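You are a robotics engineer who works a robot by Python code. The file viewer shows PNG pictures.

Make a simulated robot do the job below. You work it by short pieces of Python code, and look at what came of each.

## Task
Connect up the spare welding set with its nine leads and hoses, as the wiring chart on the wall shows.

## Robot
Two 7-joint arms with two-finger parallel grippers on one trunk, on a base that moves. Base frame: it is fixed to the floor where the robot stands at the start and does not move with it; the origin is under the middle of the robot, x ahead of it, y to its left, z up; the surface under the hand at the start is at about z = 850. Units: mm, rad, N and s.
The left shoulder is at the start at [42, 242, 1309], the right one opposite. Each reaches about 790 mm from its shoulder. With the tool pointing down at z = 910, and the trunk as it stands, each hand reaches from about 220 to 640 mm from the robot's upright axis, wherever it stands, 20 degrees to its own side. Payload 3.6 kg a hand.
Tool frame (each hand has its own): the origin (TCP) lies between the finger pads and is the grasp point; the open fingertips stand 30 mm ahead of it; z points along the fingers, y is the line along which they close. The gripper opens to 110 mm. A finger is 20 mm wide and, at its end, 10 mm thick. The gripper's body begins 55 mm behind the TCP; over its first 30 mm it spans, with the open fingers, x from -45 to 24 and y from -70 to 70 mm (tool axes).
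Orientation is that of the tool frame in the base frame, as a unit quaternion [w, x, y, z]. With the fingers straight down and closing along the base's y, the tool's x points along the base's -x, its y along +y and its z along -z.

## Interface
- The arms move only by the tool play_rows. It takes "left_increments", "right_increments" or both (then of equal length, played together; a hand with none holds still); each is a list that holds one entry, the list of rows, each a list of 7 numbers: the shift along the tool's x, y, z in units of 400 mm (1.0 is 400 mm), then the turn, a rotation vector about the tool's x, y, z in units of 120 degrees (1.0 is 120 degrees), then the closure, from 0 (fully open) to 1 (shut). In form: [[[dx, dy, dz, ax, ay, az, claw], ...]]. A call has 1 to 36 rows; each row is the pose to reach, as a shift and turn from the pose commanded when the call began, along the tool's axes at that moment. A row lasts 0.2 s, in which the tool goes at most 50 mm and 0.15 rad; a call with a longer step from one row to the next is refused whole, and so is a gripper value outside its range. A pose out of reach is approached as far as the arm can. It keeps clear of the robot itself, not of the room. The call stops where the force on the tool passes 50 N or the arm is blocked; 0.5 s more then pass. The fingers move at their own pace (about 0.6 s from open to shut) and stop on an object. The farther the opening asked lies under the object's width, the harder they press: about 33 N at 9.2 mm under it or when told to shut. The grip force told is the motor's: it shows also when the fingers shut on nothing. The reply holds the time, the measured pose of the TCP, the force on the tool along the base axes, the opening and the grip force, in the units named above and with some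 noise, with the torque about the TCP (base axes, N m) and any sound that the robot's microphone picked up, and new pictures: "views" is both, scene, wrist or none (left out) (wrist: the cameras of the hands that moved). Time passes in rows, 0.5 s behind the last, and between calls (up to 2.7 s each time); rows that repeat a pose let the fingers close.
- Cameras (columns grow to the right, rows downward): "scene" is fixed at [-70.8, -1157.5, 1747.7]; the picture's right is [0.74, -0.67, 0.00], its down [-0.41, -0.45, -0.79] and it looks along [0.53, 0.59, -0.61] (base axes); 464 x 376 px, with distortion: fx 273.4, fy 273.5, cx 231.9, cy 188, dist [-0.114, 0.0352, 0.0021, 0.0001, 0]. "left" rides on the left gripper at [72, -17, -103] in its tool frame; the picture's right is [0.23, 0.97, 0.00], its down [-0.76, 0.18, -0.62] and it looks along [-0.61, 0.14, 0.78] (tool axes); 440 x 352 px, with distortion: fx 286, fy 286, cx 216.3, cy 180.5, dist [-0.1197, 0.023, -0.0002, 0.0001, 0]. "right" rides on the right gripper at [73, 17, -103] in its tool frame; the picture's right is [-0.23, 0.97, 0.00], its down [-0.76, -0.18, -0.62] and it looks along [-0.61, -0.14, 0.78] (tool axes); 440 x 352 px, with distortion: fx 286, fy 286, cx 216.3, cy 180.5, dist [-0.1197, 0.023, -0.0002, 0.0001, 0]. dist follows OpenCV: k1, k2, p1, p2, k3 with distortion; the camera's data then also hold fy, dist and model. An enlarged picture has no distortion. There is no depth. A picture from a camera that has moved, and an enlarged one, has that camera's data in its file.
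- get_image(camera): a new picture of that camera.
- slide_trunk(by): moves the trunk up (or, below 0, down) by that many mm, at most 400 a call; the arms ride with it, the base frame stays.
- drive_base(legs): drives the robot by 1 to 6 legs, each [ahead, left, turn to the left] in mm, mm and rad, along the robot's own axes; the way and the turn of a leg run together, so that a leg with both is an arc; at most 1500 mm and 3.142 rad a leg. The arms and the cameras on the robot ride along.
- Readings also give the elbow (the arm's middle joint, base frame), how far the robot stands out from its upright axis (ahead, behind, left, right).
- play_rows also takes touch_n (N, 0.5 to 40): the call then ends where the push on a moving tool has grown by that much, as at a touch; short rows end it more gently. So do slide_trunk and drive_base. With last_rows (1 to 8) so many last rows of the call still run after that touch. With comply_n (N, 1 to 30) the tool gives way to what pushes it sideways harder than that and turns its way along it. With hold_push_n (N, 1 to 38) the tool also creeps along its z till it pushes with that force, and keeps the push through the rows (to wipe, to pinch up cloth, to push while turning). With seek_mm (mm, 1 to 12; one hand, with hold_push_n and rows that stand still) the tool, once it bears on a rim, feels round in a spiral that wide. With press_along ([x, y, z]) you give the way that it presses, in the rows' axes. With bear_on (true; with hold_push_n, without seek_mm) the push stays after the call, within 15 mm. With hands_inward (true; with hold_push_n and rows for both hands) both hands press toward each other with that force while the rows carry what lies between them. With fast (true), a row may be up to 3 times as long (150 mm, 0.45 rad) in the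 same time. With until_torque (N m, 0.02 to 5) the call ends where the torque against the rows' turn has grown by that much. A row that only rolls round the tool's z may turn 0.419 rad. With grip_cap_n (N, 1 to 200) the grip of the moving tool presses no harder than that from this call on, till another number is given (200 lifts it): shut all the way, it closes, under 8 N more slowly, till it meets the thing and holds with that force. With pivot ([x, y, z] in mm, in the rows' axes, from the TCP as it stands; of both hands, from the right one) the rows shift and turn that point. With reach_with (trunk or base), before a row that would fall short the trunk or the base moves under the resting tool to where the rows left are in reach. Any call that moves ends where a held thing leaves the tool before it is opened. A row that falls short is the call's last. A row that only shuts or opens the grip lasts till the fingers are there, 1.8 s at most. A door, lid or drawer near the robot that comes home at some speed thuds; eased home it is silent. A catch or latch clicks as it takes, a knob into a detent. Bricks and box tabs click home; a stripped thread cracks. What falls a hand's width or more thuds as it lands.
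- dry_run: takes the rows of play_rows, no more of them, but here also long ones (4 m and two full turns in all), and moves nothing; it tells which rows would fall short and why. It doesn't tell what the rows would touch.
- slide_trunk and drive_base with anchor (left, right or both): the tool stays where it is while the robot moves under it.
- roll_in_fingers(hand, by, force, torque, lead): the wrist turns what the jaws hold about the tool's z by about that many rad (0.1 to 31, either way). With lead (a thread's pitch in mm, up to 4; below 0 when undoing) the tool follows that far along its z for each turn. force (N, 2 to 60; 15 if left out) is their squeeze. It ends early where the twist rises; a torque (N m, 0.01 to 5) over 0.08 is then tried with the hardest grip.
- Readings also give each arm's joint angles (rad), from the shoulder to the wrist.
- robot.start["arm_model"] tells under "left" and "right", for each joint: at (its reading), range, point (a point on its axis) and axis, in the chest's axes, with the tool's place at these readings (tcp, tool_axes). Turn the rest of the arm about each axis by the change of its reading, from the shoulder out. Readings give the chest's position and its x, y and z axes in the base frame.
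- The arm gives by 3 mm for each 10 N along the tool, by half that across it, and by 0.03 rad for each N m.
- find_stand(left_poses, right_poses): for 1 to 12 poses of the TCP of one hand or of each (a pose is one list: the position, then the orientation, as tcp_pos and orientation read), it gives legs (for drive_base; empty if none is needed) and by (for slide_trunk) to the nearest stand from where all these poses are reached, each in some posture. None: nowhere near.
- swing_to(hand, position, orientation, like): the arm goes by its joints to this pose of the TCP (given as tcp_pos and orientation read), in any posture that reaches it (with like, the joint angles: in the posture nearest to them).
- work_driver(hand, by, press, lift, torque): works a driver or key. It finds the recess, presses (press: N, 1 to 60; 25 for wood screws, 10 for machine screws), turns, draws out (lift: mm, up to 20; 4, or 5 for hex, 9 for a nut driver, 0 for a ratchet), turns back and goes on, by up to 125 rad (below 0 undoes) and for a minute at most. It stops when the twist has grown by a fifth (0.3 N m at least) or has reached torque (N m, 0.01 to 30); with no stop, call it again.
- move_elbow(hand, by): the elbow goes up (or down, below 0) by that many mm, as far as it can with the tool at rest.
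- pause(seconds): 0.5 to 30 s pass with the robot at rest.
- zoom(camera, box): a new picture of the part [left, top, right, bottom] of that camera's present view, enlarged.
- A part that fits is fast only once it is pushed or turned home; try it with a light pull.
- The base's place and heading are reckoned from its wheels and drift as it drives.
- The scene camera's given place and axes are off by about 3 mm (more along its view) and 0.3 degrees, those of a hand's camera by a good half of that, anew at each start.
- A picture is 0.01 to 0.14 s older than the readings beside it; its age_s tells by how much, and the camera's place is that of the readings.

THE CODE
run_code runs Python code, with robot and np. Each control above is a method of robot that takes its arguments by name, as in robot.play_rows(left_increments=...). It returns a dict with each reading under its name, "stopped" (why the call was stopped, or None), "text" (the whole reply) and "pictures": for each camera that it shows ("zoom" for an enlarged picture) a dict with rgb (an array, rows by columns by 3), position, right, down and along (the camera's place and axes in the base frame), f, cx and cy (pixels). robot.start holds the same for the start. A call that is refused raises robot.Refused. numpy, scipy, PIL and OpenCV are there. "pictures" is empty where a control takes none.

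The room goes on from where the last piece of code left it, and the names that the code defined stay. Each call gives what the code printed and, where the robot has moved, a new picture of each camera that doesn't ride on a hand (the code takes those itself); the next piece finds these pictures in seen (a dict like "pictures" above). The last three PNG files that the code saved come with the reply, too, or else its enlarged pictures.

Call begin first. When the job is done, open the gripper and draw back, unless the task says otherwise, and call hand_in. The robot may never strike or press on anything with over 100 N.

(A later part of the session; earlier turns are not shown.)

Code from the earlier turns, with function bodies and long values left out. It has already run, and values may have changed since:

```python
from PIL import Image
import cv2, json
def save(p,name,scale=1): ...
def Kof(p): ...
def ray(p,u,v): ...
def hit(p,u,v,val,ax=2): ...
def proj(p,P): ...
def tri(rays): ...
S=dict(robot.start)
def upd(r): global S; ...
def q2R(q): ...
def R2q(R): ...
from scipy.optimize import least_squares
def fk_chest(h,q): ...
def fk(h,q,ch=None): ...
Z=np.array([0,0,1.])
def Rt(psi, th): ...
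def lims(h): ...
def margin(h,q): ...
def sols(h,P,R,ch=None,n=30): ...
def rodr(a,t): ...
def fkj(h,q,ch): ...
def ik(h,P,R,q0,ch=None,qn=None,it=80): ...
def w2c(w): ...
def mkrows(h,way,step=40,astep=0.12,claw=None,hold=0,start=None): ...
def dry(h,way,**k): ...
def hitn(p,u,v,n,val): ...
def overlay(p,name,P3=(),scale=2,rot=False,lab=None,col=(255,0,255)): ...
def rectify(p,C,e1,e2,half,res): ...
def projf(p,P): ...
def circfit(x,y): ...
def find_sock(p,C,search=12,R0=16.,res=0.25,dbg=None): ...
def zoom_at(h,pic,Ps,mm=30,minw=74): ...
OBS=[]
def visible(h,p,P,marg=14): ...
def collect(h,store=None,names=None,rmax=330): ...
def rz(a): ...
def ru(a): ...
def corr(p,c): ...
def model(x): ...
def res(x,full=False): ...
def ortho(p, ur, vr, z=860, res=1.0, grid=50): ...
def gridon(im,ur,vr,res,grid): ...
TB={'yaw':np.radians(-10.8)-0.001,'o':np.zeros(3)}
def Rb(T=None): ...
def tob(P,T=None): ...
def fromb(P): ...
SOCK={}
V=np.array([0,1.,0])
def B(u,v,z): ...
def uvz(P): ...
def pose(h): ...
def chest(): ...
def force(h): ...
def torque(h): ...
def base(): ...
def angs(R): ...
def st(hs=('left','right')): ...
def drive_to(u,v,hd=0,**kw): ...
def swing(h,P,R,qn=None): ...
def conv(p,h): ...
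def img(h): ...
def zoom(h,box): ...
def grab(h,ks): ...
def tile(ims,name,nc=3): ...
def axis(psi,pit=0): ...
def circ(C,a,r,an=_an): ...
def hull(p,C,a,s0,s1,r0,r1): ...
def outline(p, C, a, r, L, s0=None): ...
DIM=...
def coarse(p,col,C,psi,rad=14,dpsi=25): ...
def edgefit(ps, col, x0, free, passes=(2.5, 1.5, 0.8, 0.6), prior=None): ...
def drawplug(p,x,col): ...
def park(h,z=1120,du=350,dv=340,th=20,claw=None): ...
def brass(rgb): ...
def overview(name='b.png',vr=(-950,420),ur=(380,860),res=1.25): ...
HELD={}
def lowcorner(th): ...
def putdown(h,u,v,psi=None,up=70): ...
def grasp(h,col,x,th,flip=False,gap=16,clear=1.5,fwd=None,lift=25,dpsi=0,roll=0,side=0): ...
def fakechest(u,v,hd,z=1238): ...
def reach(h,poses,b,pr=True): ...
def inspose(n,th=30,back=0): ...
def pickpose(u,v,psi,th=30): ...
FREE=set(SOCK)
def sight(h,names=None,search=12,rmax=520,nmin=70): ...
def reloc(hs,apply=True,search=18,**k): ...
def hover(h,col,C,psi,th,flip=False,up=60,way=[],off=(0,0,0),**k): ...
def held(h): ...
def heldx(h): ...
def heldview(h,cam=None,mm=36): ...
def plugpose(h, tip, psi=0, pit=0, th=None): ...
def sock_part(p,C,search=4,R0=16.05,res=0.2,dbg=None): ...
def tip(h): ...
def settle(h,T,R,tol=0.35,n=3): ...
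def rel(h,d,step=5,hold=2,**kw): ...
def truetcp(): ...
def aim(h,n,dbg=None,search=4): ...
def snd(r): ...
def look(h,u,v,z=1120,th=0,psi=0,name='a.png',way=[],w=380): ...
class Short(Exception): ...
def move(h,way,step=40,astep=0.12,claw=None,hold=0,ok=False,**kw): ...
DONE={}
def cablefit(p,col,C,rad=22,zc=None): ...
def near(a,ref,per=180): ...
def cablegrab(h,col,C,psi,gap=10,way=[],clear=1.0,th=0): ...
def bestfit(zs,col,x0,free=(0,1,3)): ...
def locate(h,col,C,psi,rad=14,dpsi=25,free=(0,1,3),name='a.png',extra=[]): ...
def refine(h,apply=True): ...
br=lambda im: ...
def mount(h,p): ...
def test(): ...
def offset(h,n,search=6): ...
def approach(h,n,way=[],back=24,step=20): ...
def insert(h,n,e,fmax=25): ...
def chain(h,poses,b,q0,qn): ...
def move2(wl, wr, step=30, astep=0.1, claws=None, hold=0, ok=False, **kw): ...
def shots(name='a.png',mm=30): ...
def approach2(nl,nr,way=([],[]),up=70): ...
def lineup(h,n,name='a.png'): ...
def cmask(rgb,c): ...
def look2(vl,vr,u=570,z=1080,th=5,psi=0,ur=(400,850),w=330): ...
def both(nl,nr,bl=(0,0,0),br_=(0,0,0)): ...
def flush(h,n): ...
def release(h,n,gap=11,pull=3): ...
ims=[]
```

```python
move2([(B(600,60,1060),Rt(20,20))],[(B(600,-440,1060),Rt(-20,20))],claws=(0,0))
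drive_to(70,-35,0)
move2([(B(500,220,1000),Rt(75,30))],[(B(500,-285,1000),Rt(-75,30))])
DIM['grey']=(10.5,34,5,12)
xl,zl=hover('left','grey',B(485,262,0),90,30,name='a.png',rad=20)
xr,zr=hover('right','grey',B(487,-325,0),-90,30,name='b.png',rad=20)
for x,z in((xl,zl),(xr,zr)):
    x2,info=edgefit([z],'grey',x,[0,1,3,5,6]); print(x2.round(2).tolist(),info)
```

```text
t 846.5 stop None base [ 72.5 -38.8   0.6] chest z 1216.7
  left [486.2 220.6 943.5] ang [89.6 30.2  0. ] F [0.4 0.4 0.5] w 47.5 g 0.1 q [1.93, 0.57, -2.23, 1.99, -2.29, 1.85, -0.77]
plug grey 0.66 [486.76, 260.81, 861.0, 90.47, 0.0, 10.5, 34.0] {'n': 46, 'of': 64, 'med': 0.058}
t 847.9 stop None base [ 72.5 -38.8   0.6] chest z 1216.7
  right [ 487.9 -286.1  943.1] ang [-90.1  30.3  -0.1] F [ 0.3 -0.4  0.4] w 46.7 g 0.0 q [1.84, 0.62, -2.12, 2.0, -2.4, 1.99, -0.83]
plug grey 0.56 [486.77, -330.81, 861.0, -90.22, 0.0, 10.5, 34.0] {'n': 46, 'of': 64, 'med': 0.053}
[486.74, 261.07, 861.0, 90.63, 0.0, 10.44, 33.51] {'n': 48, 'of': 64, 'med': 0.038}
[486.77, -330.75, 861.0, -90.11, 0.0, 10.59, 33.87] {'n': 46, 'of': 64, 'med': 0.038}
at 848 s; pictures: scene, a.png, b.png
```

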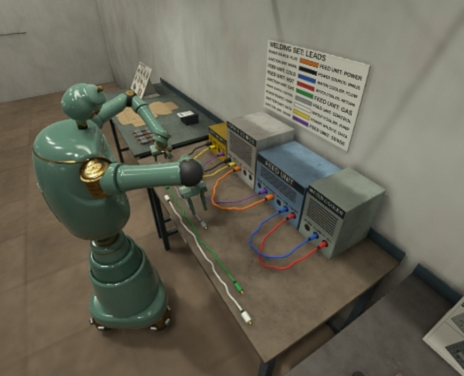

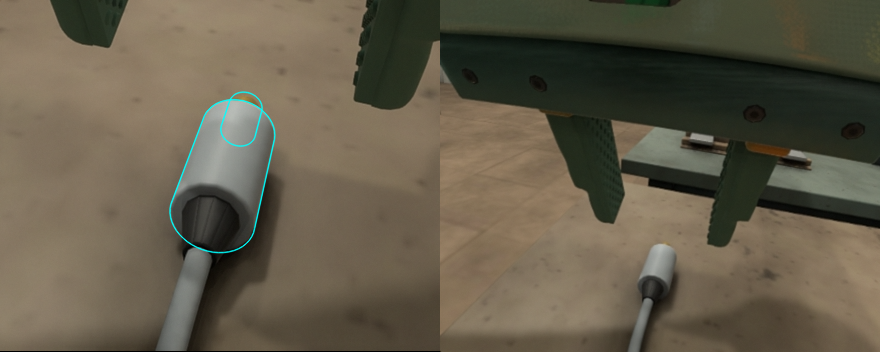

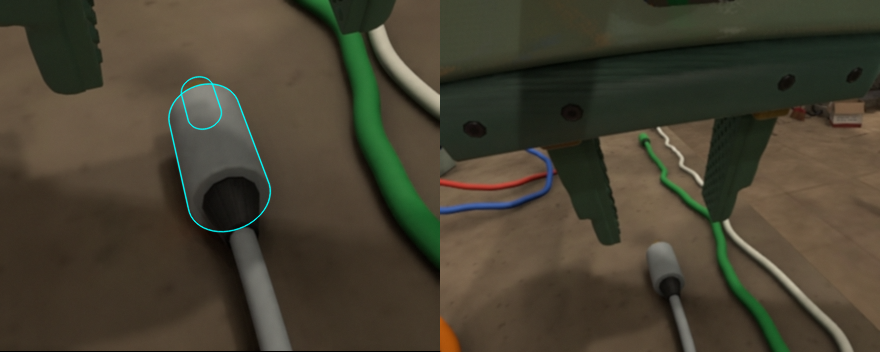

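```python
def carry(nl,nr,bu=150,du=480,z=1075):
    bu0,bv0,_=base(); Pl,Pr=pose('left')[0],pose('right')[0]; half=(SOCK[nl][1]-SOCK[nr][1])/2; c0=(Pl[1]+Pr[1])/2; h0=(Pl[1]-Pr[1])/2
    move2([(Pl+[0,-4,90],None)],[(Pr+[0,4,90],None)],step=12)
    hm=(h0+half)/2; um=(Pl[0]+Pr[0])/4+(bu0+du)/2
    wl=[(B(um,bv0+hm,z-20),Rt(50,30)),(B(bu0+du,bv0+half,z),Rt(0,30))]; wr=[(B(um,bv0-hm,z-20),Rt(-50,30)),(B(bu0+du,bv0-half,z),Rt(0,30))]
    print(move2(wl,wr,dry=True,step=14,astep=0.07)); move2(wl,wr,step=14,astep=0.07)
    drive_to(bu,(SOCK[nl][1]+SOCK[nr][1])/2,0); st()
grasp('left','grey',xl,30,gap=16,clear=1.3,fwd=13,lift=0)
xr,z=locate('right','grey',xr[:3],xr[3],rad=10,dpsi=10,name='b.png')
grasp('right','grey',xr,30,gap=14,clear=1.3,fwd=13,lift=0)
carry('P_CONTROL','F_CONTROL')
move2([(B(690,-136+40,1030),Rt(0,30))],[(B(690,-427+25,1030),Rt(0,30))],step=15,hold=3)
reloc(['left','right'],apply=False); shots()
```

```text
grasp at [488.9 249.9 883.8] aim [486.9 247.8 882.8] w 19.3 F [0.6 0.  1. ] c [ 1.9  0.  25.2]
t 851.7 stop None base [ 72.5 -38.8   0.6] chest z 1216.7
  left [488.9 249.9 883.8] ang [90.9 29.9  0.1] F [0.6 0.  1. ] w 19.3 g 32.6 q [1.8, 0.6, -2.28, 1.91, -2.37, 1.74, -0.73]
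plug grey 0.61 [486.69, -331.0, 861.0, -90.12, 0.0, 10.5, 34.0] {'n': 46, 'of': 64, 'med': 0.063}
grasp at [ 486.5 -316.4  882. ] aim [ 486.7 -318.   882.8] w 19.4 F [ 0.7  0.2 -0.1] c [-2.   0.  25.5]
t 855.8 stop None base [ 72.5 -38.8   0.6] chest z 1216.7
  right [ 486.5 -316.4  882. ] ang [-90.6  30.3  -0.2] F [ 0.7  0.2 -0.1] w 19.4 g 33.2 q [1.72, 0.67, -2.17, 1.93, -2.49, 1.86, -0.79]
every row is in reach
t 865.5 stop None base [ 145.9 -274.7    0.7] chest z 1214.1
  left [ 626.8 -134.1 1074.9] ang [ 0. 30. -0.] F [ 0.6 -0.2 -0.5] w 19.3 g 33.0 q [2.25, 0.6, -2.1, 2.15, -2.22, 1.32, -1.92]
  right [ 628.5 -425.4 1074.5] ang [ 0.3 30.   0.4] F [-0.7 -0.1  0.5] w 19.4 g 32.8 q [2.17, 0.69, -2.01, 2.17, -2.29, 1.43, -1.99]
reloc ['J_GAS', 'P_CONTROL', 'P_PUMP', 'F_GAS', 'F_GAS', 'W_PUMP'] [-3.16, 4.24, -0.0, 3.13] rms 0.91
at 868 s; pictures: scene, b.png, a.png
```

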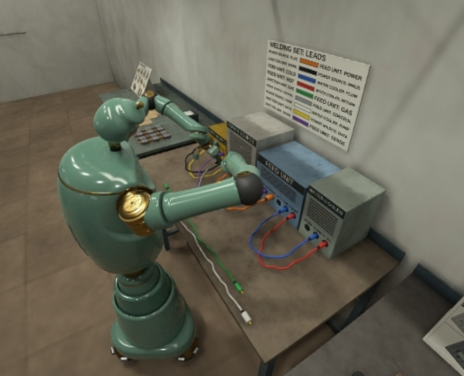

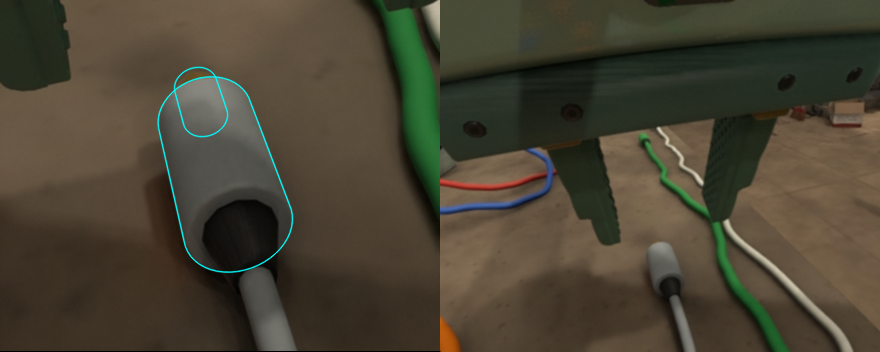

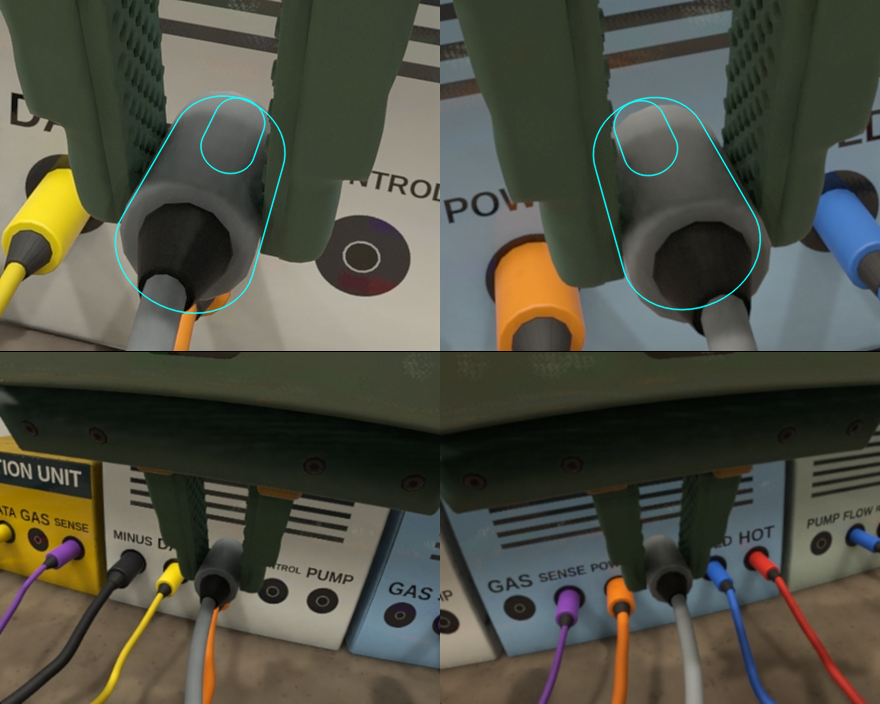

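```python
reloc(['left','right'])
approach2('P_CONTROL','F_CONTROL',up=80)
el=lineup('left','P_CONTROL'); er=lineup('right','F_CONTROL','b.png')
```

```text
reloc ['J_GAS', 'P_CONTROL', 'P_PUMP', 'F_GAS', 'F_GAS', 'F_CONTROL', 'W_PUMP'] [-3.2, 4.15, -0.11, 2.8] rms 2.55
t 871.2 stop None base [ 148.9 -276.4    0.6] chest z 1214.5
  left [ 769.8 -136.4  940. ] ang [ 0.4 29.9 -0.1] F [ 0.5 -0.3  0. ] w 19.3 g 33.0 q [1.83, 0.39, -2.14, 1.47, -2.22, 1.01, -2.08]
  right [ 765.8 -428.   938. ] ang [-0.1 30.   0.1] F [ 0.  -0.6 -1.1] w 19.4 g 32.9 q [1.77, 0.47, -2.05, 1.52, -2.33, 1.08, -2.11]
in-hand fit not used
in-hand [-0.54, 0.88] 11 socket [0.7, -0.05] arc 126 => to go [24.77, -0.42, -1.23]
in-hand [-0.64, 0.9] 16 socket [0.5, -0.2] arc 134 => to go [20.06, 0.8, -0.49]
in-hand [-1.28, -1.43] 15 socket [1.0, 1.5] arc 122 => to go [25.4, 3.24, 2.03]
in-hand [-1.54, -1.29] 17 socket [0.35, -0.3] arc 134 => to go [20.69, -0.55, 0.14]
at 874 s; pictures: scene, a.png, b.png
```

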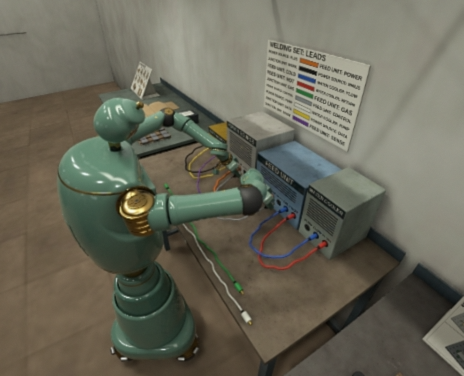

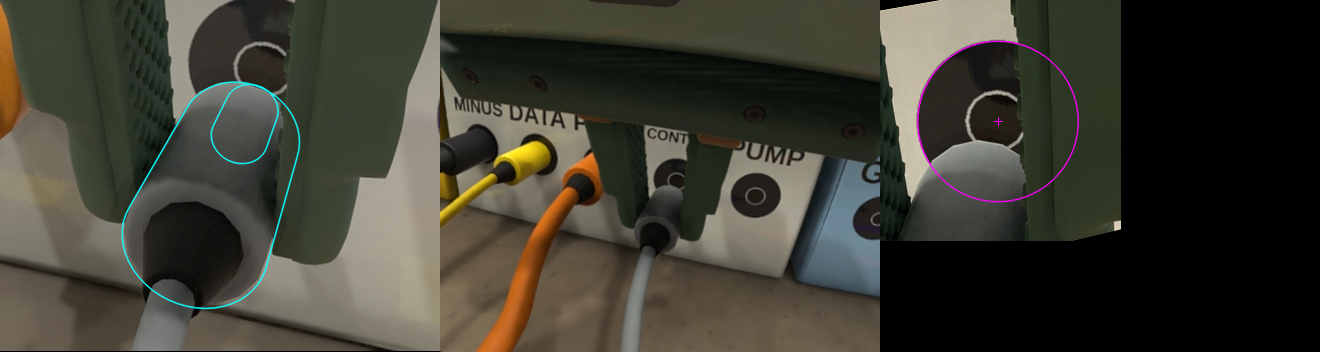

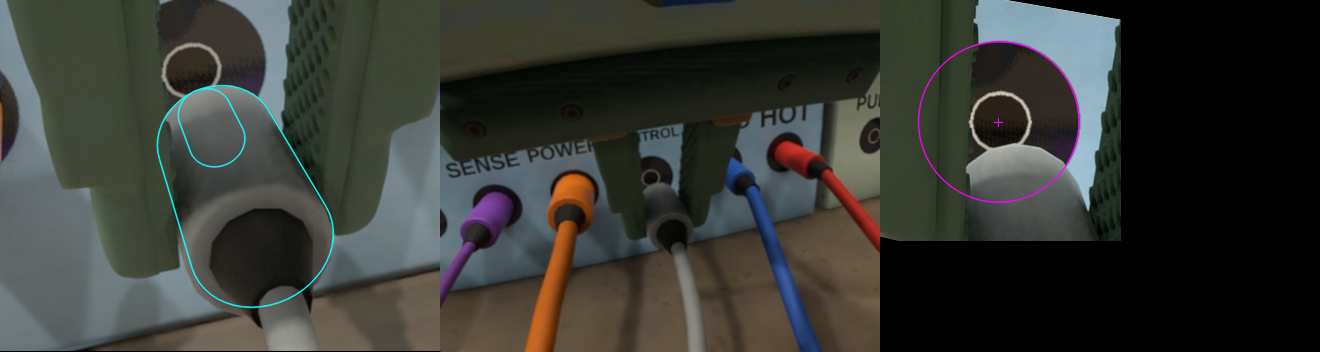

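```python
def insert(h,n,e,fmax=26):
    H=HELD[h]; lp=DIM[H['col']][3]; heard=[]; Q=SOCK[n]
    rel(h,[e[0]-4,e[1],e[2]],step=3,hold=3); f0=force(h)*0.5; ok=False; tr=[]; after=0
    for i in range(32):
        d=tip(h)-Q; f=force(h)-f0
        if f[0]<-fmax or (f[0]<-20 and after>=3): ok=d[0]>lp-4; break
        if f[0]<-9 and d[0]<2.0: print('on the rim?'); break
        lat=np.clip(f[1:]*0.15,-0.7,0.7)*(np.abs(f[1:])>2.2)
        r=rel(h,[2.5 if f[0]>-11 else 1.5,lat[0],lat[1]],step=1,hold=2); heard+=[l for l in snd(r) if 'heard' in l]; after+=bool(heard)
        tr.append('%.1f:%.0f'%((tip(h)-Q)[0],(force(h)-f0)[0]))
    print(' '.join(tr),force(h)); print('seated' if ok else 'NOT seated',heard); return ok and bool(heard)
both('P_CONTROL','F_CONTROL',(0,0,0.2),(0,0,-0.6))
```

```text
in-hand [-0.59, 0.89] 16 socket [0.5, -0.2] arc 132 => to go [19.97, 0.68, -0.53]
  >> heard: snap
-2.4:-1 1.4:-0 1.2:-3 5.9:-2 6.3:-6 5.8:-10 9.9:-9 12.9:-9 13.0:-16 13.0:-18 13.1:-21 [-21.    1.3   0.1]
seated ['heard: snap']
pull [ 4.2 -0.7 -1.1] came back by 0.0
open [ 0.7  0.2 -0.6] 32.2
t 896.9 stop None base [ 148.9 -276.4    0.6] chest z 1213.1
  left [ 756.7 -135.   999.2] ang [ 0.5 29.9  0. ] F [0.6 0.3 0.2] w 32.2 g 0.0 q [1.97, 0.43, -2.12, 1.59, -2.16, 1.1, -2.12]
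in-hand [-1.58, -0.96] 17 socket [0.55, 0.2] arc 134 => to go [20.7, -0.42, 0.15]
  >> heard: snap
-1.1:0 1.2:0 2.8:1 5.7:0 7.6:-2 9.4:-5 11.6:-3 12.9:-9 14.1:-11 16.7:-9 16.9:-15 16.9:-15 18.7:-21 [-20.8  -1.9  -2.9]
seated ['heard: snap']
pull [ 5.7  1.9 -2. ] came back by 1.2
open [ 0.2 -0.1  0. ] 32.4
t 921.8 stop None base [ 148.9 -276.4    0.6] chest z 1214.7
  right [ 757.9 -425.5  997.7] ang [-0.3 30.3  0.2] F [0.7 0.3 0.5] w 32.4 g 0.0 q [1.91, 0.51, -2.03, 1.62, -2.26, 1.17, -2.16]
{'W_RETURN': 'red', 'F_HOT': 'red', 'W_FLOW': 'blue', 'F_COLD': 'blue', 'J_DATA': 'yellow', 'P_DATA': 'yellow', 'J_WORK': 'black', 'P_MINUS': 'black', 'J_SENSE': 'purple', 'F_SENSE': 'purple', 'P_PLUS': 'orange', 'F_POWER': 'orange', 'P_CONTROL': 'grey', 'F_CONTROL': 'grey'}
at 922 s; pictures: scene, b.png
```

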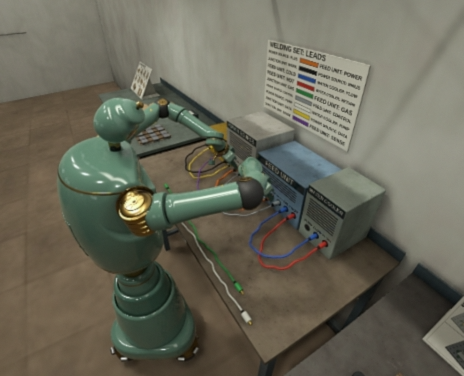

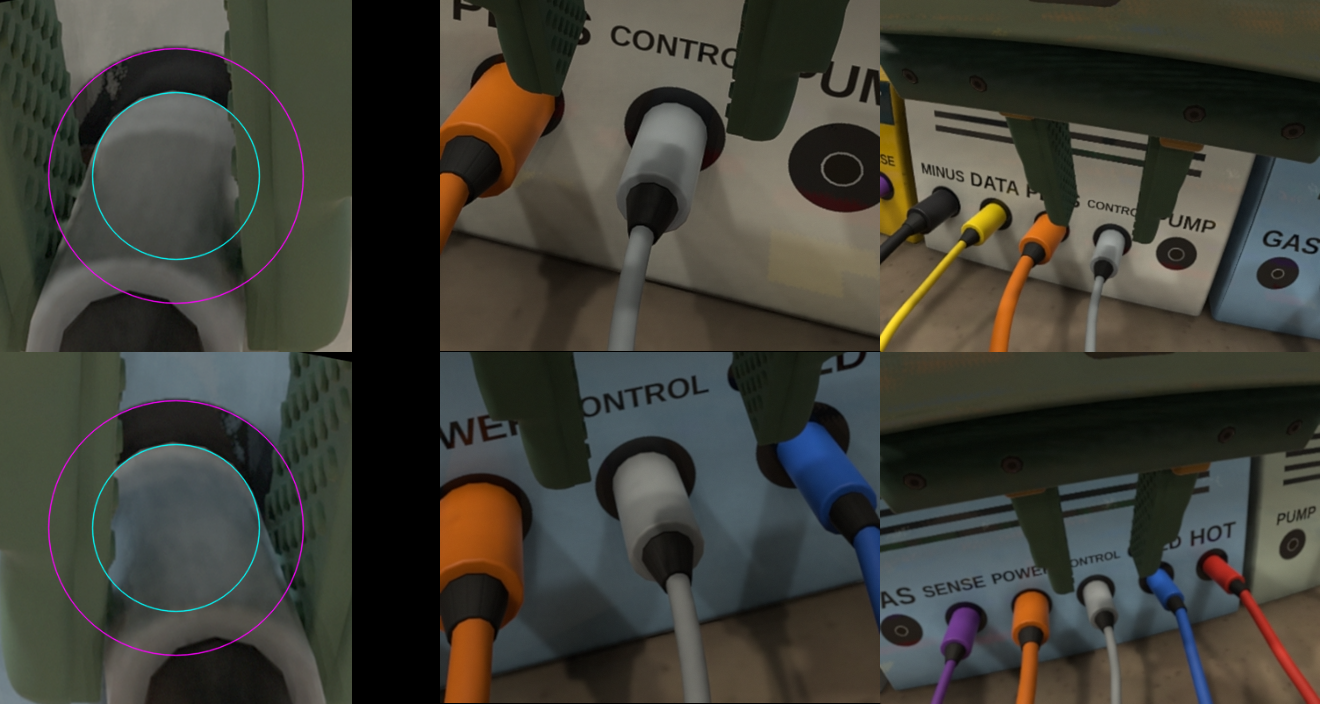

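```python
def grasp(h,col,x,th,gap=16,clear=1.3,fwd=13.5,dpsi=0):
    r=DIM[col][0]; ps=x[3]+dpsi; R=Rt(ps,th); dz=lowcorner(th)+clear-r
    C=np.array(x[:3],float); T=C-axis(ps)*fwd+Z*dz
    move(h,[(T+[0,0,30],R)],step=25,claw=w2c(2*r+gap),hold=1); move(h,[(T+[0,0,6],R)],step=12,hold=1); e1=pose(h)[0]-(T+[0,0,6])
    rr=move(h,[(T-e1*0+0.5*e1,R)],step=2,touch_n=4)
    if rr['stopped']: print('touched at',pose(h)[0],'aim',T); rel(h,[0,0,1.2],hold=0)
    move(h,[(None,None)],claw=1,hold=2); P,R=pose(h); Pm=P if rr['stopped'] else (P+T)/2
    c=R.T@(C-Pm); c[1]=0; HELD[h]=dict(col=col,th=th,c=c,a=R.T@axis(ps)); print('grasp at',P,'aim',T,'w',S[h+'_grip_width'],'F',force(h),'c',c)
move2([(B(620,-20,1060),Rt(20,20))],[(B(620,-530,1060),Rt(-20,20))],claws=(0,0))
drive_to(30,-320,0)
move2([(B(460,0,1000),Rt(75,30))],[(B(470,-640,1000),Rt(-75,30))])
xl,zl=hover('left','green',B(445,38,0),90,30,name='a.png',rad=20)
xr,zr=hover('right','green',B(455,-680,0),-88,30,name='b.png',rad=20)
for x,z in((xl,zl),(xr,zr)):
    x2,info=edgefit([z],'green',x,[0,1,3,5,6]); print(x2.round(2).tolist(),info)
```

```text
t 930.1 stop None base [  30.9 -320.6    0.6] chest z 1211.0
  left [445.8  -1.8 942. ] ang [89.7 30.2 -0.1] F [ 0.2 -0.2  0.6] w 44.3 g 0.1 q [1.97, 0.76, -2.27, 2.04, -2.39, 1.85, -0.9]
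plug green 0.53 [446.4, 40.02, 859.5, 90.81, 0.0, 9.0, 34.0] {'n': 26, 'of': 64, 'med': 0.059}
t 931.0 stop None base [  30.9 -320.6    0.6] chest z 1211.0
  right [ 451.6 -639.5  943. ] ang [-88.   30.2   0.1] F [-0.5 -0.7  0. ] w 43.7 g 0.0 q [1.93, 0.81, -2.21, 2.05, -2.46, 1.92, -0.96]
plug green 0.66 [456.31, -675.61, 859.5, -89.5, 0.0, 9.0, 34.0] {'n': 37, 'of': 64, 'med': 0.132}
[446.09, 40.54, 859.5, 91.07, 0.0, 8.73, 32.91] {'n': 51, 'of': 64, 'med': 0.057}
[456.43, -676.51, 859.5, -89.69, 0.0, 8.76, 32.86] {'n': 51, 'of': 64, 'med': 0.069}
at 931 s; pictures: scene, a.png, b.png
```

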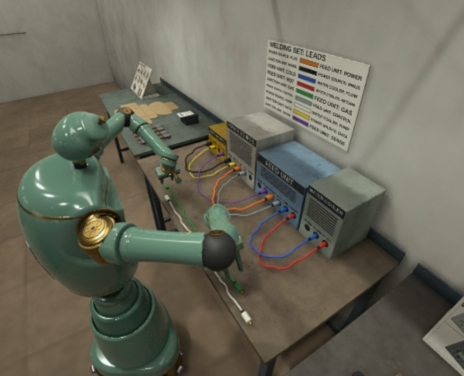

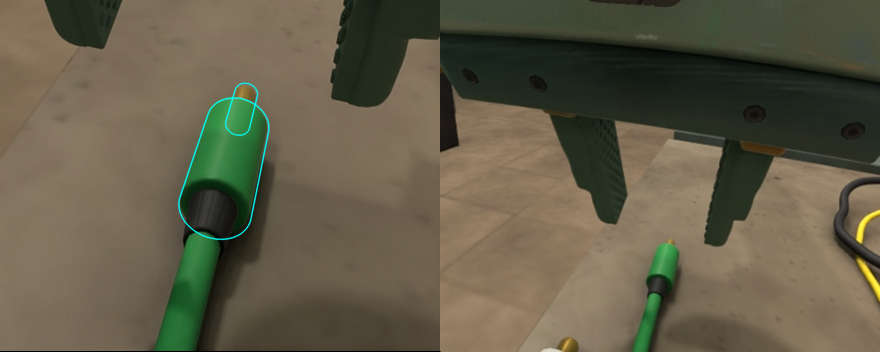

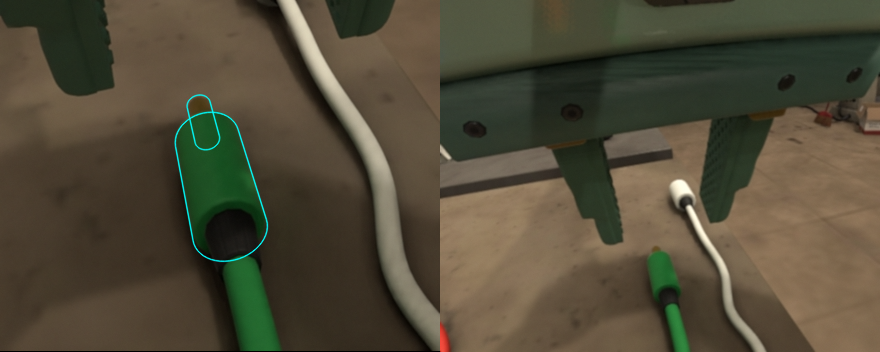

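```python
xl[1]+=0.5; grasp('left','green',xl,30,gap=14,clear=1.2,fwd=13.5)
xr,z=locate('right','green',xr[:3],xr[3],rad=10,dpsi=10,name='b.png')
grasp('right','green',xr,30,gap=14,clear=1.2,fwd=13.5)
Pl,Pr=pose('left')[0],pose('right')[0]
move2([(Pl+[25,-1,15],None),(Pl+[40,-2,50],None)],[(Pr+[25,1,15],None),(Pr+[40,2,50],None)],step=6,hold=1); st(); shots()
save(zoom('scene',[140,170,300,335]),'b.png',2)
```

```text
grasp at [445.5  25.  884.1] aim [446.6  27.  882.7] w 16.1 F [0.3 1.1 0.1] c [-0.6  0.  27.9]
plug green 0.64 [456.25, -675.87, 859.5, -89.61, 0.0, 9.0, 34.0] {'n': 37, 'of': 64, 'med': 0.1}
grasp at [ 457.9 -662.7  881.6] aim [ 456.2 -662.4  882.7] w 16.3 F [0.4 0.3 0.5] c [-0.3  0.  26.3]
t 942.3 stop None base [  30.9 -320.6    0.6] chest z 1211.0
  left [487.1  24.4 933.1] ang [90.9 30.1  0. ] F [ 0.3 -0.9 -0.4] w 16.1 g 33.4 q [1.94, 0.76, -2.27, 1.85, -2.35, 1.78, -1.01]
  right [ 498.  -661.2  932.1] ang [-89.8  29.8   0. ] F [-0.2  0.9  0.7] w 16.3 g 33.0 q [1.89, 0.78, -2.2, 1.83, -2.41, 1.83, -1.06]
at 942 s; pictures: scene, a.png, b.png
```

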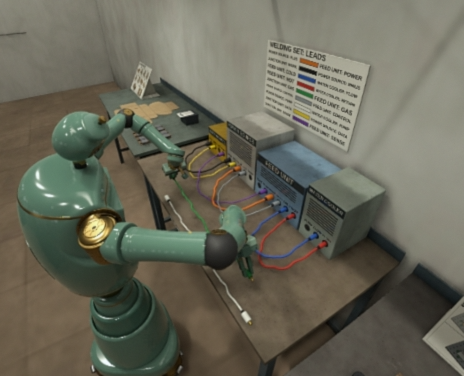

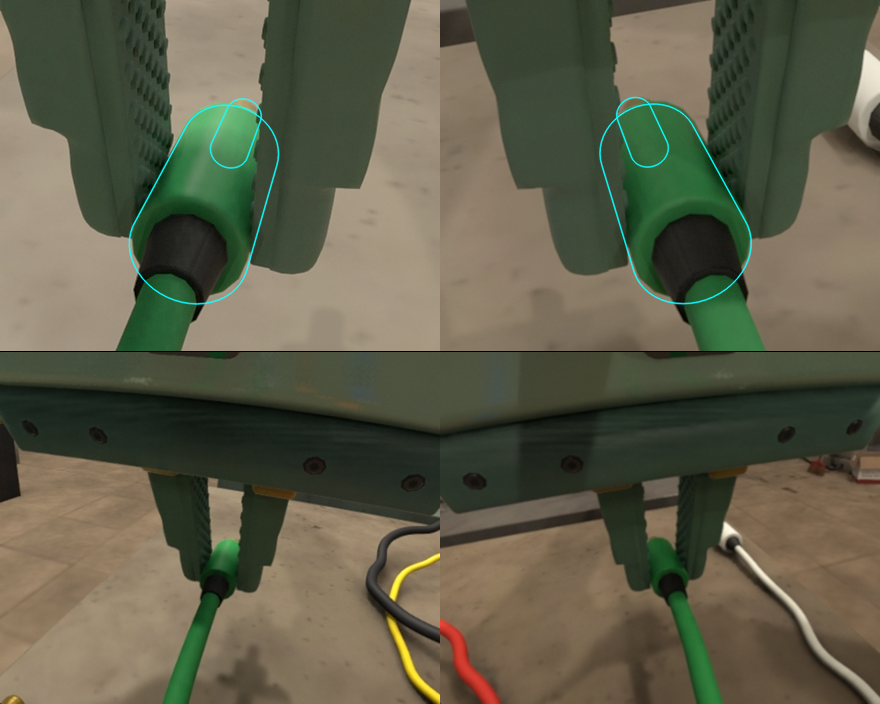

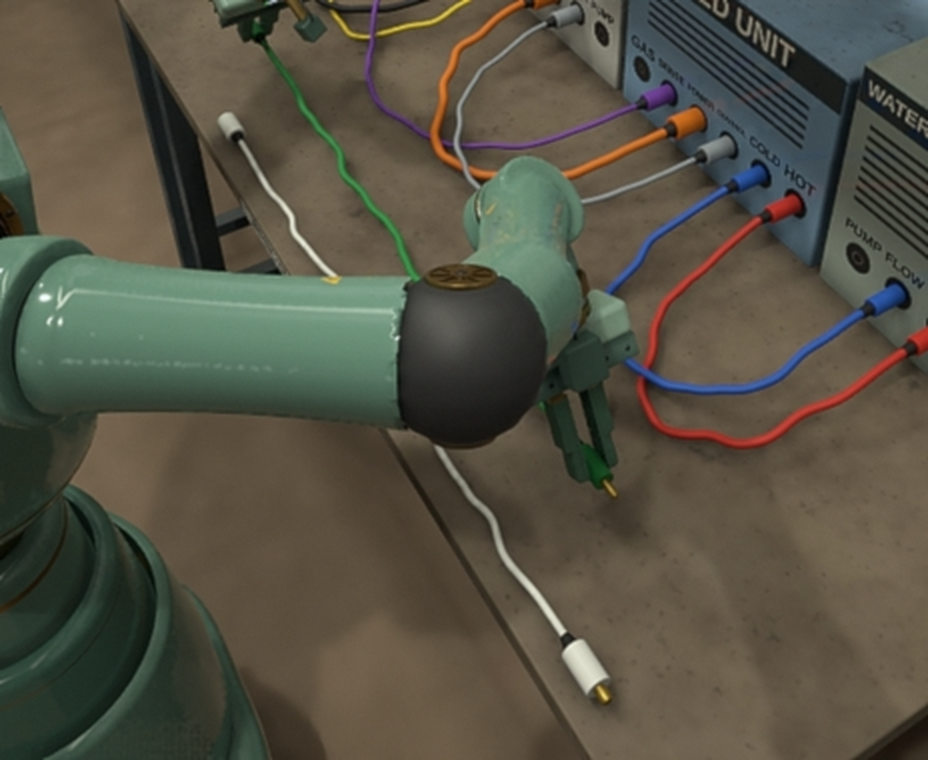

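```python
def carry(nl,nr,bu=150,du=480,z=1050):
    bu0,bv0,_=base(); Pl,Pr=pose('left')[0],pose('right')[0]; half=(SOCK[nl][1]-SOCK[nr][1])/2; h0=(Pl[1]-Pr[1])/2; c=(SOCK[nl][1]+SOCK[nr][1])/2
    hm=h0*0.7+half*0.3
    wl=[(B(bu0+du,bv0+hm,z),Rt(60,30))]; wr=[(B(bu0+du,bv0-hm,z),Rt(-60,30))]
    print(move2(wl,wr,dry=True,step=10,astep=0.07)); move2(wl,wr,step=10,astep=0.07)
    drive_to(bu,c,0)
    wl=[(B(700,c+half+10,1030),Rt(0,30))]; wr=[(B(700,c-half-10,1030),Rt(0,30))]
    print(move2(wl,wr,dry=True,step=10,astep=0.05)); move2(wl,wr,step=10,astep=0.05,hold=3); st()
carry('J_GAS','F_GAS')
move2([(B(700,147+40,1030),None)],[(B(700,-270-35,1030),None)],step=10,hold=3)
reloc(['left','right'],apply=False); shots()
```

```text
every row is in reach
every row is in reach
t 953.4 stop None base [146.2 -64.5   0.4] chest z 1211.3
  left [ 700.3  155.8 1031.2] ang [ 0.1 30.1 -0.1] F [ 0.  -0.1 -0.5] w 16.1 g 33.2 q [2.12, 0.74, -2.17, 1.92, -2.22, 1.15, -2.16]
  right [ 700.3 -280.4 1030.5] ang [ 0.  29.9  0.3] F [ 0.3 -0.  -0.3] w 16.3 g 32.4 q [2.09, 0.78, -2.11, 1.94, -2.26, 1.21, -2.18]
reloc ['J_GAS', 'P_PUMP', 'F_GAS'] [0.72, 0.26, -1.64, 4.99] rms 0.10
at 956 s; pictures: scene, a.png
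```

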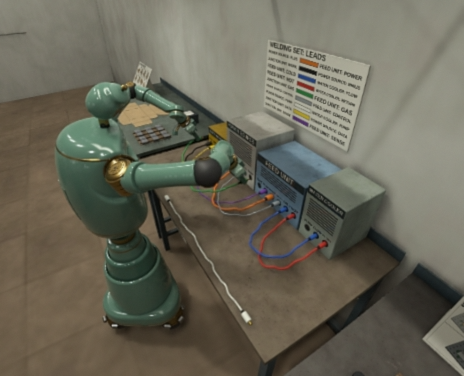

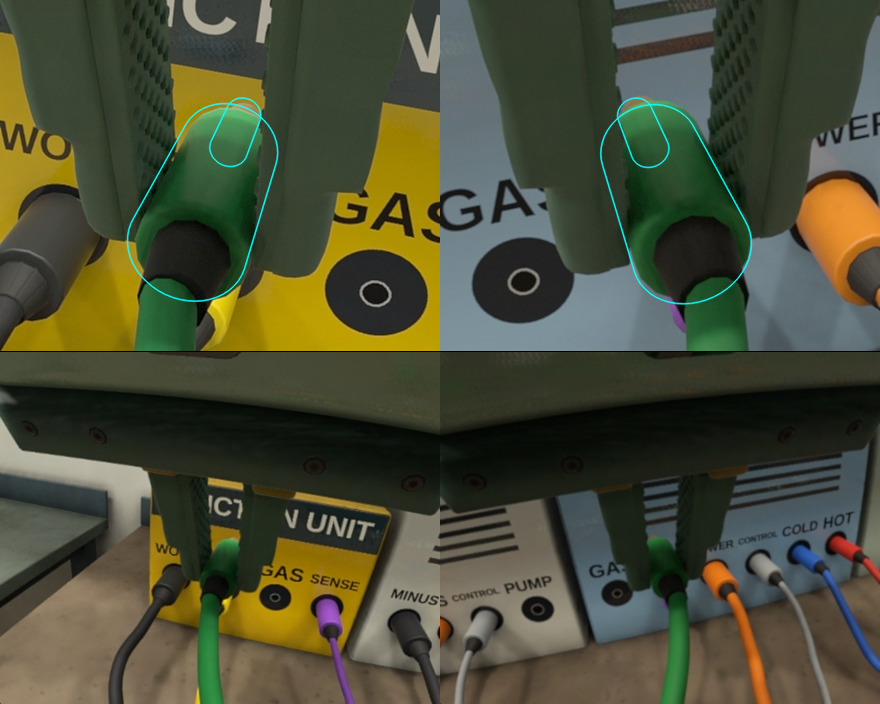

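```python
reloc(['left','right'])
approach2('J_GAS','F_GAS',up=80)
el=lineup('left','J_GAS'); er=lineup('right','F_GAS','b.png')
```

```text
reloc ['J_GAS', 'P_PUMP', 'F_GAS'] [0.93, 0.31, -1.69, 4.86] rms 0.10
t 962.9 stop None base [145.5 -61.5   0.1] chest z 1211.3
  left [760.3 148.2 937.5] ang [-0.  30.   0.1] F [-0.3  0.  -0.6] w 16.1 g 33.2 q [1.85, 0.58, -2.15, 1.57, -2.25, 0.96, -2.15]
  right [ 760.8 -271.9  937.6] ang [-0.5 30.2 -0.1] F [-0.1 -0.  -0.4] w 16.3 g 32.6 q [1.82, 0.61, -2.1, 1.58, -2.3, 1.01, -2.17]
in-hand [-1.22, 1.04] 21 socket [0.85, -1.75] arc 140 => to go [26.91, 1.93, -0.69]
in-hand [-0.92, 1.16] 22 socket [1.3, -3.05] arc 130 => to go [20.21, 0.68, -0.96]
in-hand [-0.71, 1.01] 25 socket [-0.75, -1.8] arc 120 => to go [26.83, 0.98, -1.87]
in-hand [-0.64, 1.01] 24 socket [-1.45, -1.2] arc 124 => to go [19.69, 0.05, -0.63]
at 966 s; pictures: scene, a.png, b.png
```

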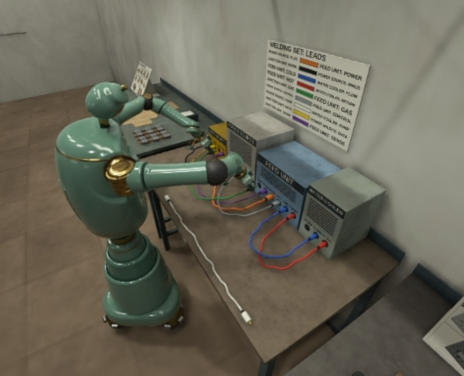

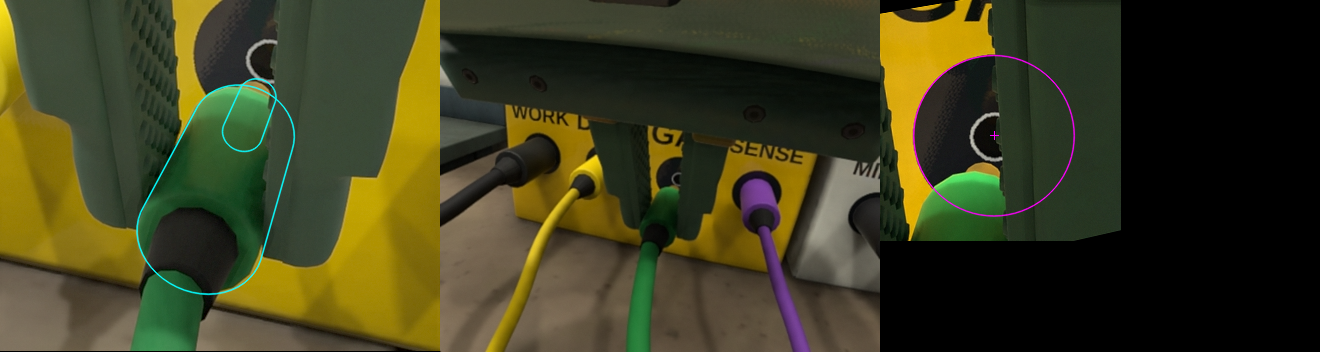

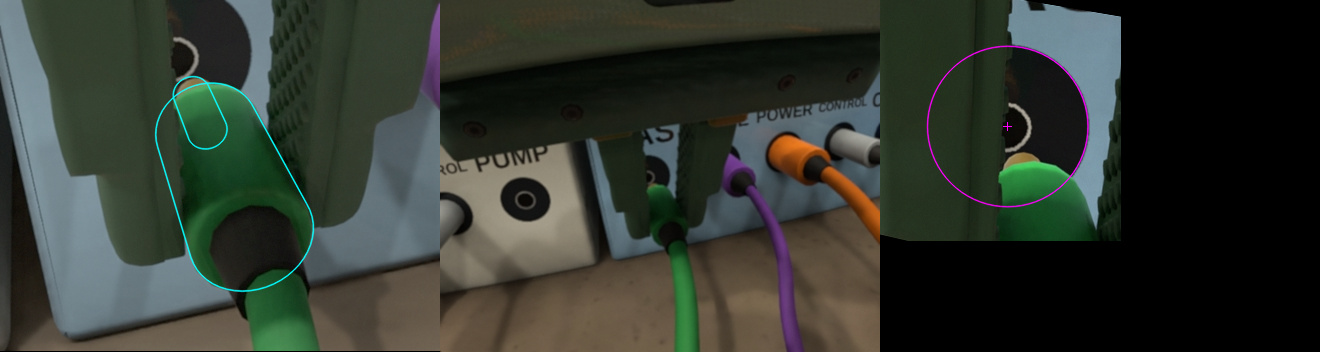

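```python
print('calib R',np.mean([o['R']*(834.4-o['cam']['position']@np.array([np.cos(np.radians(-10.8)),np.sin(np.radians(-10.8)),0]))/(840-o['cam']['position']@np.array([np.cos(np.radians(-10.8)),np.sin(np.radians(-10.8)),0])) for o in OBS]))
for o in sight('right',names=['P_PUMP'],search=6):
    D=834.4-o['cam']['position'][0]; print(o['n'],o['P']-SOCK[o['n']],o['R'],o['k'],'face offset %.1f'%(D*(15.95/o['R']-1)))
```

```text
calib R 15.924466504989608
P_PUMP [ 0.  -0.7 -1.1] 16.34028387117916 120 face offset -4.3
at 966 s; pictures: 1381_zoom.png
```

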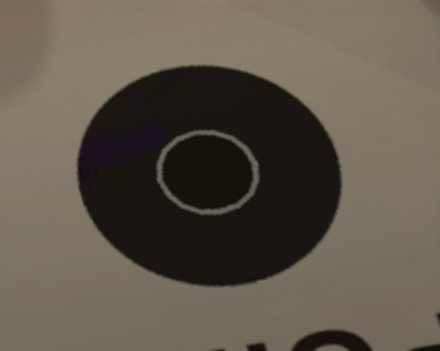

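```python
TB['o']=TB['o']+Rb()@np.array([-4.7,0,0])
def reloc(hs,apply=True,search=18,**k):
    ob=[]
    for h in ([hs] if isinstance(hs,str) else hs): ob+=sight(h,search=search,**k)
    if len(ob)<2: print('too few',[(o['n'],o['P']-SOCK[o['n']],o['R']) for o in ob]); return None
    c=np.mean([SOCK[o['n']] for o in ob],0)
    def f(x):
        e=[];g=[]
        for o in ob:
            P=rz(np.degrees(x[3]/1000))@(SOCK[o['n']]-c)+c+x[:3]; e.append((projf(o['cam'],P)[0]-o['uv'])*np.linalg.norm(P-o['cam']['position'])/o['cam']['f']/0.6)
            D=834.4-o['cam']['position'][0]
            if o['k']>=110: g.append((P[0]-834.4-D*(15.95/o['R']-1))/1.0)
        return np.r_[np.ravel(e),g,x[0]/15,x[1]/15,x[2]/0.5,x[3]/8]
    s=least_squares(f,np.zeros(4),loss='soft_l1',f_scale=2); x=s.x
    print('reloc',[(o['n'],round(o['R'],2),o['k']) for o in ob],x.round(2).tolist(),'rms %.2f'%(s.fun[:-4].std()))
    if apply:
        Rz=rz(np.degrees(x[3]/1000)); t=c+[x[0],x[1],0]-Rz@c
        TB['o']=TB['o']+Rb()@t; TB['yaw']+=x[3]/1000
    return x
el=lineup('left','J_GAS'); er=lineup('right','F_GAS','b.png')
for o in sight('right',names=['P_PUMP'],search=6):
    D=834.4-o['cam']['position'][0]; print(o['n'],o['P']-SOCK[o['n']],o['R'],o['k'],'face offset %.1f'%(D*(15.95/o['R']-1)))
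```

```text
in-hand [-0.97, 0.86] 21 socket [0.35, -1.25] arc 126 => to go [15.53, -0.42, 1.04]
in-hand [-1.04, 1.27] 21 socket [0.7, 0.25] arc 124 => to go [19.3, -0.59, -0.42]
in-hand [-0.67, 1.0] 26 socket [-0.5, 0.55] arc 120 => to go [14.99, 1.08, 1.13]
in-hand [-0.44, 1.24] 25 socket [-0.5, 0.95] arc 128 => to go [19.62, -0.1, 0.69]
P_PUMP [ 0.  -2.4  1.3] 15.871944723220274 120 face offset 0.9
at 968 s; pictures: scene, a.png, b.png
```

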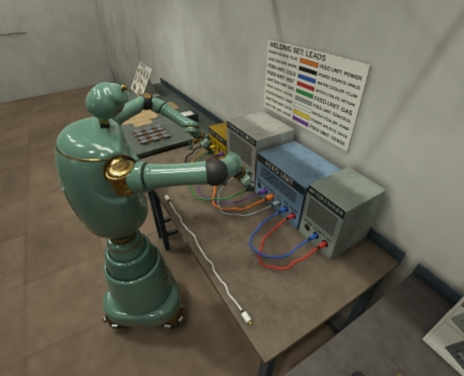

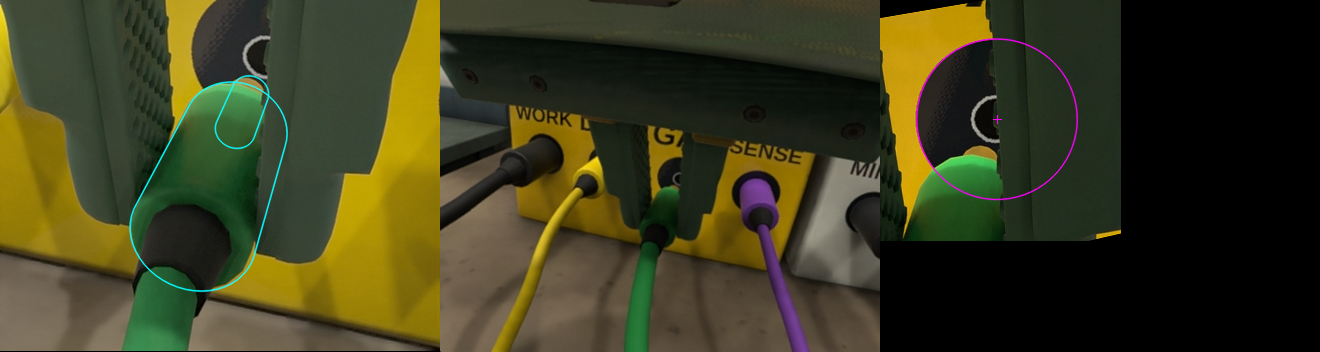

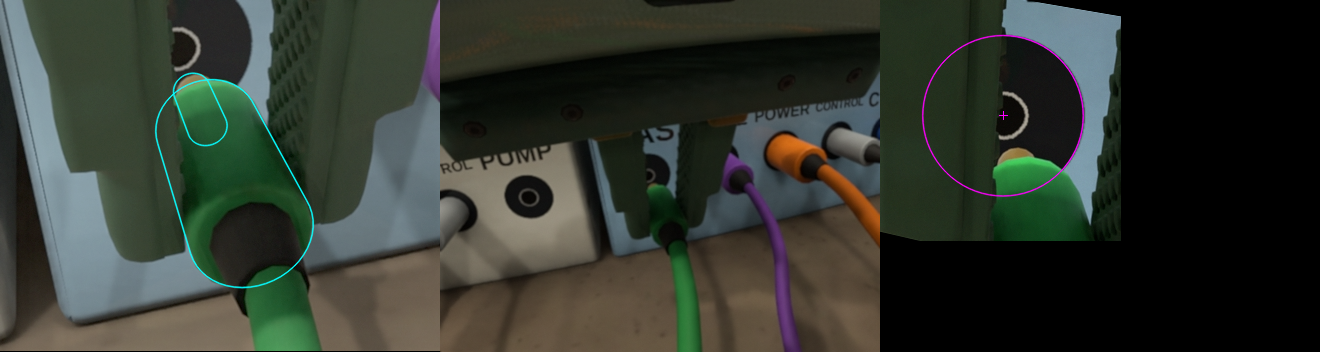

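```python
both('J_GAS','F_GAS',(0,0.1,0.3),(0,0,-0.2))
```

```text
in-hand [-0.93, 1.05] 22 socket [0.7, 0.25] arc 124 => to go [19.28, -0.61, -0.15]
  >> heard: snap
-2.5:-0 1.9:-1 4.9:-2 4.9:-3 7.0:-6 10.2:-4 10.1:-8 12.2:-12 11.8:-14 14.4:-12 15.5:-12 15.9:-14 15.8:-19 17.1:-22 [-22.1   1.3  -0.4]
seated ['heard: snap']
pull [ 4.6 -0.5  0.5] came back by 0.4
open [-0.5  0.   0.4] 29.3
t 992.8 stop None base [150.2 -61.5   0.1] chest z 1211.1
  left [752.2 148.2 999.2] ang [-0.2 30.1  0. ] F [0.6 0.8 0.2] w 29.3 g 0.0 q [2.0, 0.63, -2.14, 1.68, -2.18, 1.06, -2.22]
in-hand [-0.18, 1.3] 26 socket [0.4, 0.95] arc 128 => to go [20.01, -0.23, 0.56]
  >> heard: snap
-2.3:-0 0.7:-2 3.0:-0 5.9:-3 6.5:-4 9.6:-5 11.4:-7 11.8:-9 13.2:-13 13.5:-15 16.9:-12 17.8:-14 17.8:-17 17.9:-19 17.9:-22 [-22.1  -0.1  -0.6]
seated ['heard: snap']
pull [5.1 1.4 0.7] came back by -0.1
open [ 0.2 -0.6  0.3] 29.6
t 1020.2 stop None base [150.2 -61.5   0.1] chest z 1212.0
  right [ 755.8 -269.8  997.4] ang [-0.4 30.3 -0.2] F [-0.3 -0.5 -0.4] w 29.6 g 0.1 q [1.96, 0.65, -2.09, 1.68, -2.23, 1.11, -2.23]
{'W_RETURN': 'red', 'F_HOT': 'red', 'W_FLOW': 'blue', 'F_COLD': 'blue', 'J_DATA': 'yellow', 'P_DATA': 'yellow', 'J_WORK': 'black', 'P_MINUS': 'black', 'J_SENSE': 'purple', 'F_SENSE': 'purple', 'P_PLUS': 'orange', 'F_POWER': 'orange', 'P_CONTROL': 'grey', 'F_CONTROL': 'grey', 'J_GAS': 'green', 'F_GAS': 'green'}
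at 1020 s; pictures: scene, b.png
```

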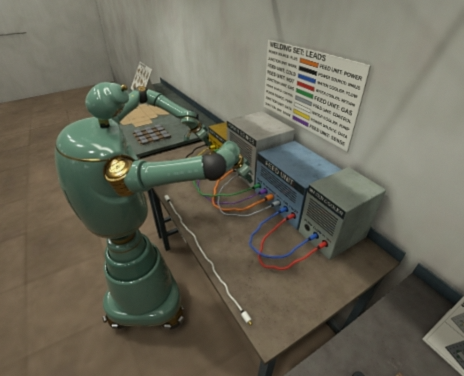

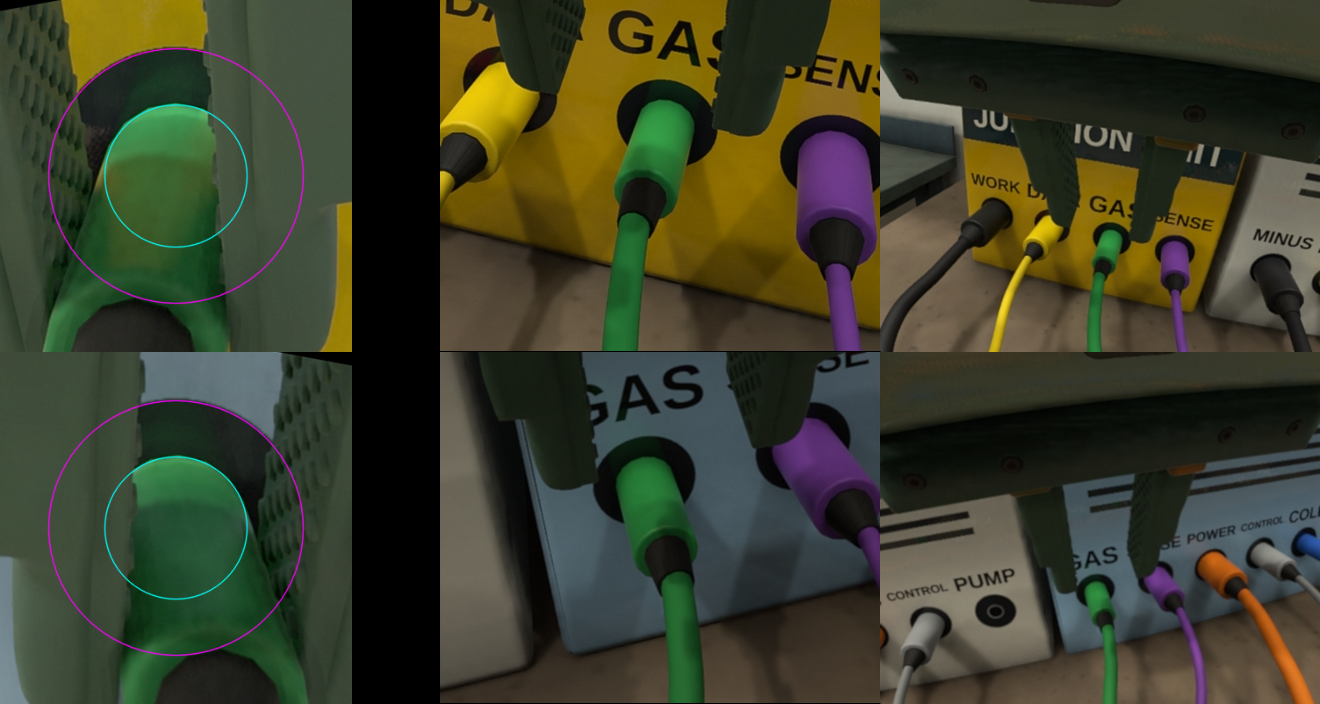

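```python
move2([(B(620,190,1060),Rt(20,20))],[(B(620,-320,1060),Rt(-20,20))],claws=(0,0))
drive_to(10,-425,0)
move2([(B(430,-100,1000),Rt(75,30))],[(B(430,-752,1000),Rt(-75,30))])
DIM['white']=(12,34,5,14)
xl,zl=hover('left','white',B(414,-62,0),90,30,name='a.png',rad=22)
xr,zr=hover('right','white',B(415,-792,0),-88,30,name='b.png',rad=22)
for x,z in((xl,zl),(xr,zr)):
    x2,info=edgefit([z],'white',x,[0,1,3,5,6]); print(x2.round(2).tolist(),info)
```

```text
t 1028.7 stop None base [  12.5 -422.2    0.5] chest z 1211.7
  left [ 414.9 -101.3  943. ] ang [89.6 30.2 -0.4] F [-0.3 -1.   0.4] w 50.4 g 0.0 q [2.0, 0.78, -2.31, 2.09, -2.39, 1.84, -0.85]
plug white 0.45 [416.59, -62.03, 862.5, 99.07, 0.0, 12.0, 34.0] {'n': 12, 'of': 64, 'med': 0.071}
t 1030.0 stop None base [  12.5 -422.2    0.5] chest z 1211.7
  right [ 413.6 -750.7  943.2] ang [-87.6  30.2  -0. ] F [ 0.1 -0.1  0.1] w 49.6 g 0.1 q [1.96, 0.86, -2.25, 2.12, -2.48, 1.91, -0.94]
plug white 0.38 [414.57, -781.12, 862.5, -76.1, 0.0, 12.0, 34.0] {'n': 10, 'of': 64, 'med': 0.062}
[415.43, -59.94, 862.5, 90.29, 0.0, 10.27, 34.76] {'n': 42, 'of': 64, 'med': 0.038}
[413.64, -779.68, 862.5, -76.2, 0.0, 10.8, 33.2] {'n': 2, 'of': 64, 'med': 0.0}
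at 1030 s; pictures: scene, a.png, b.png
```

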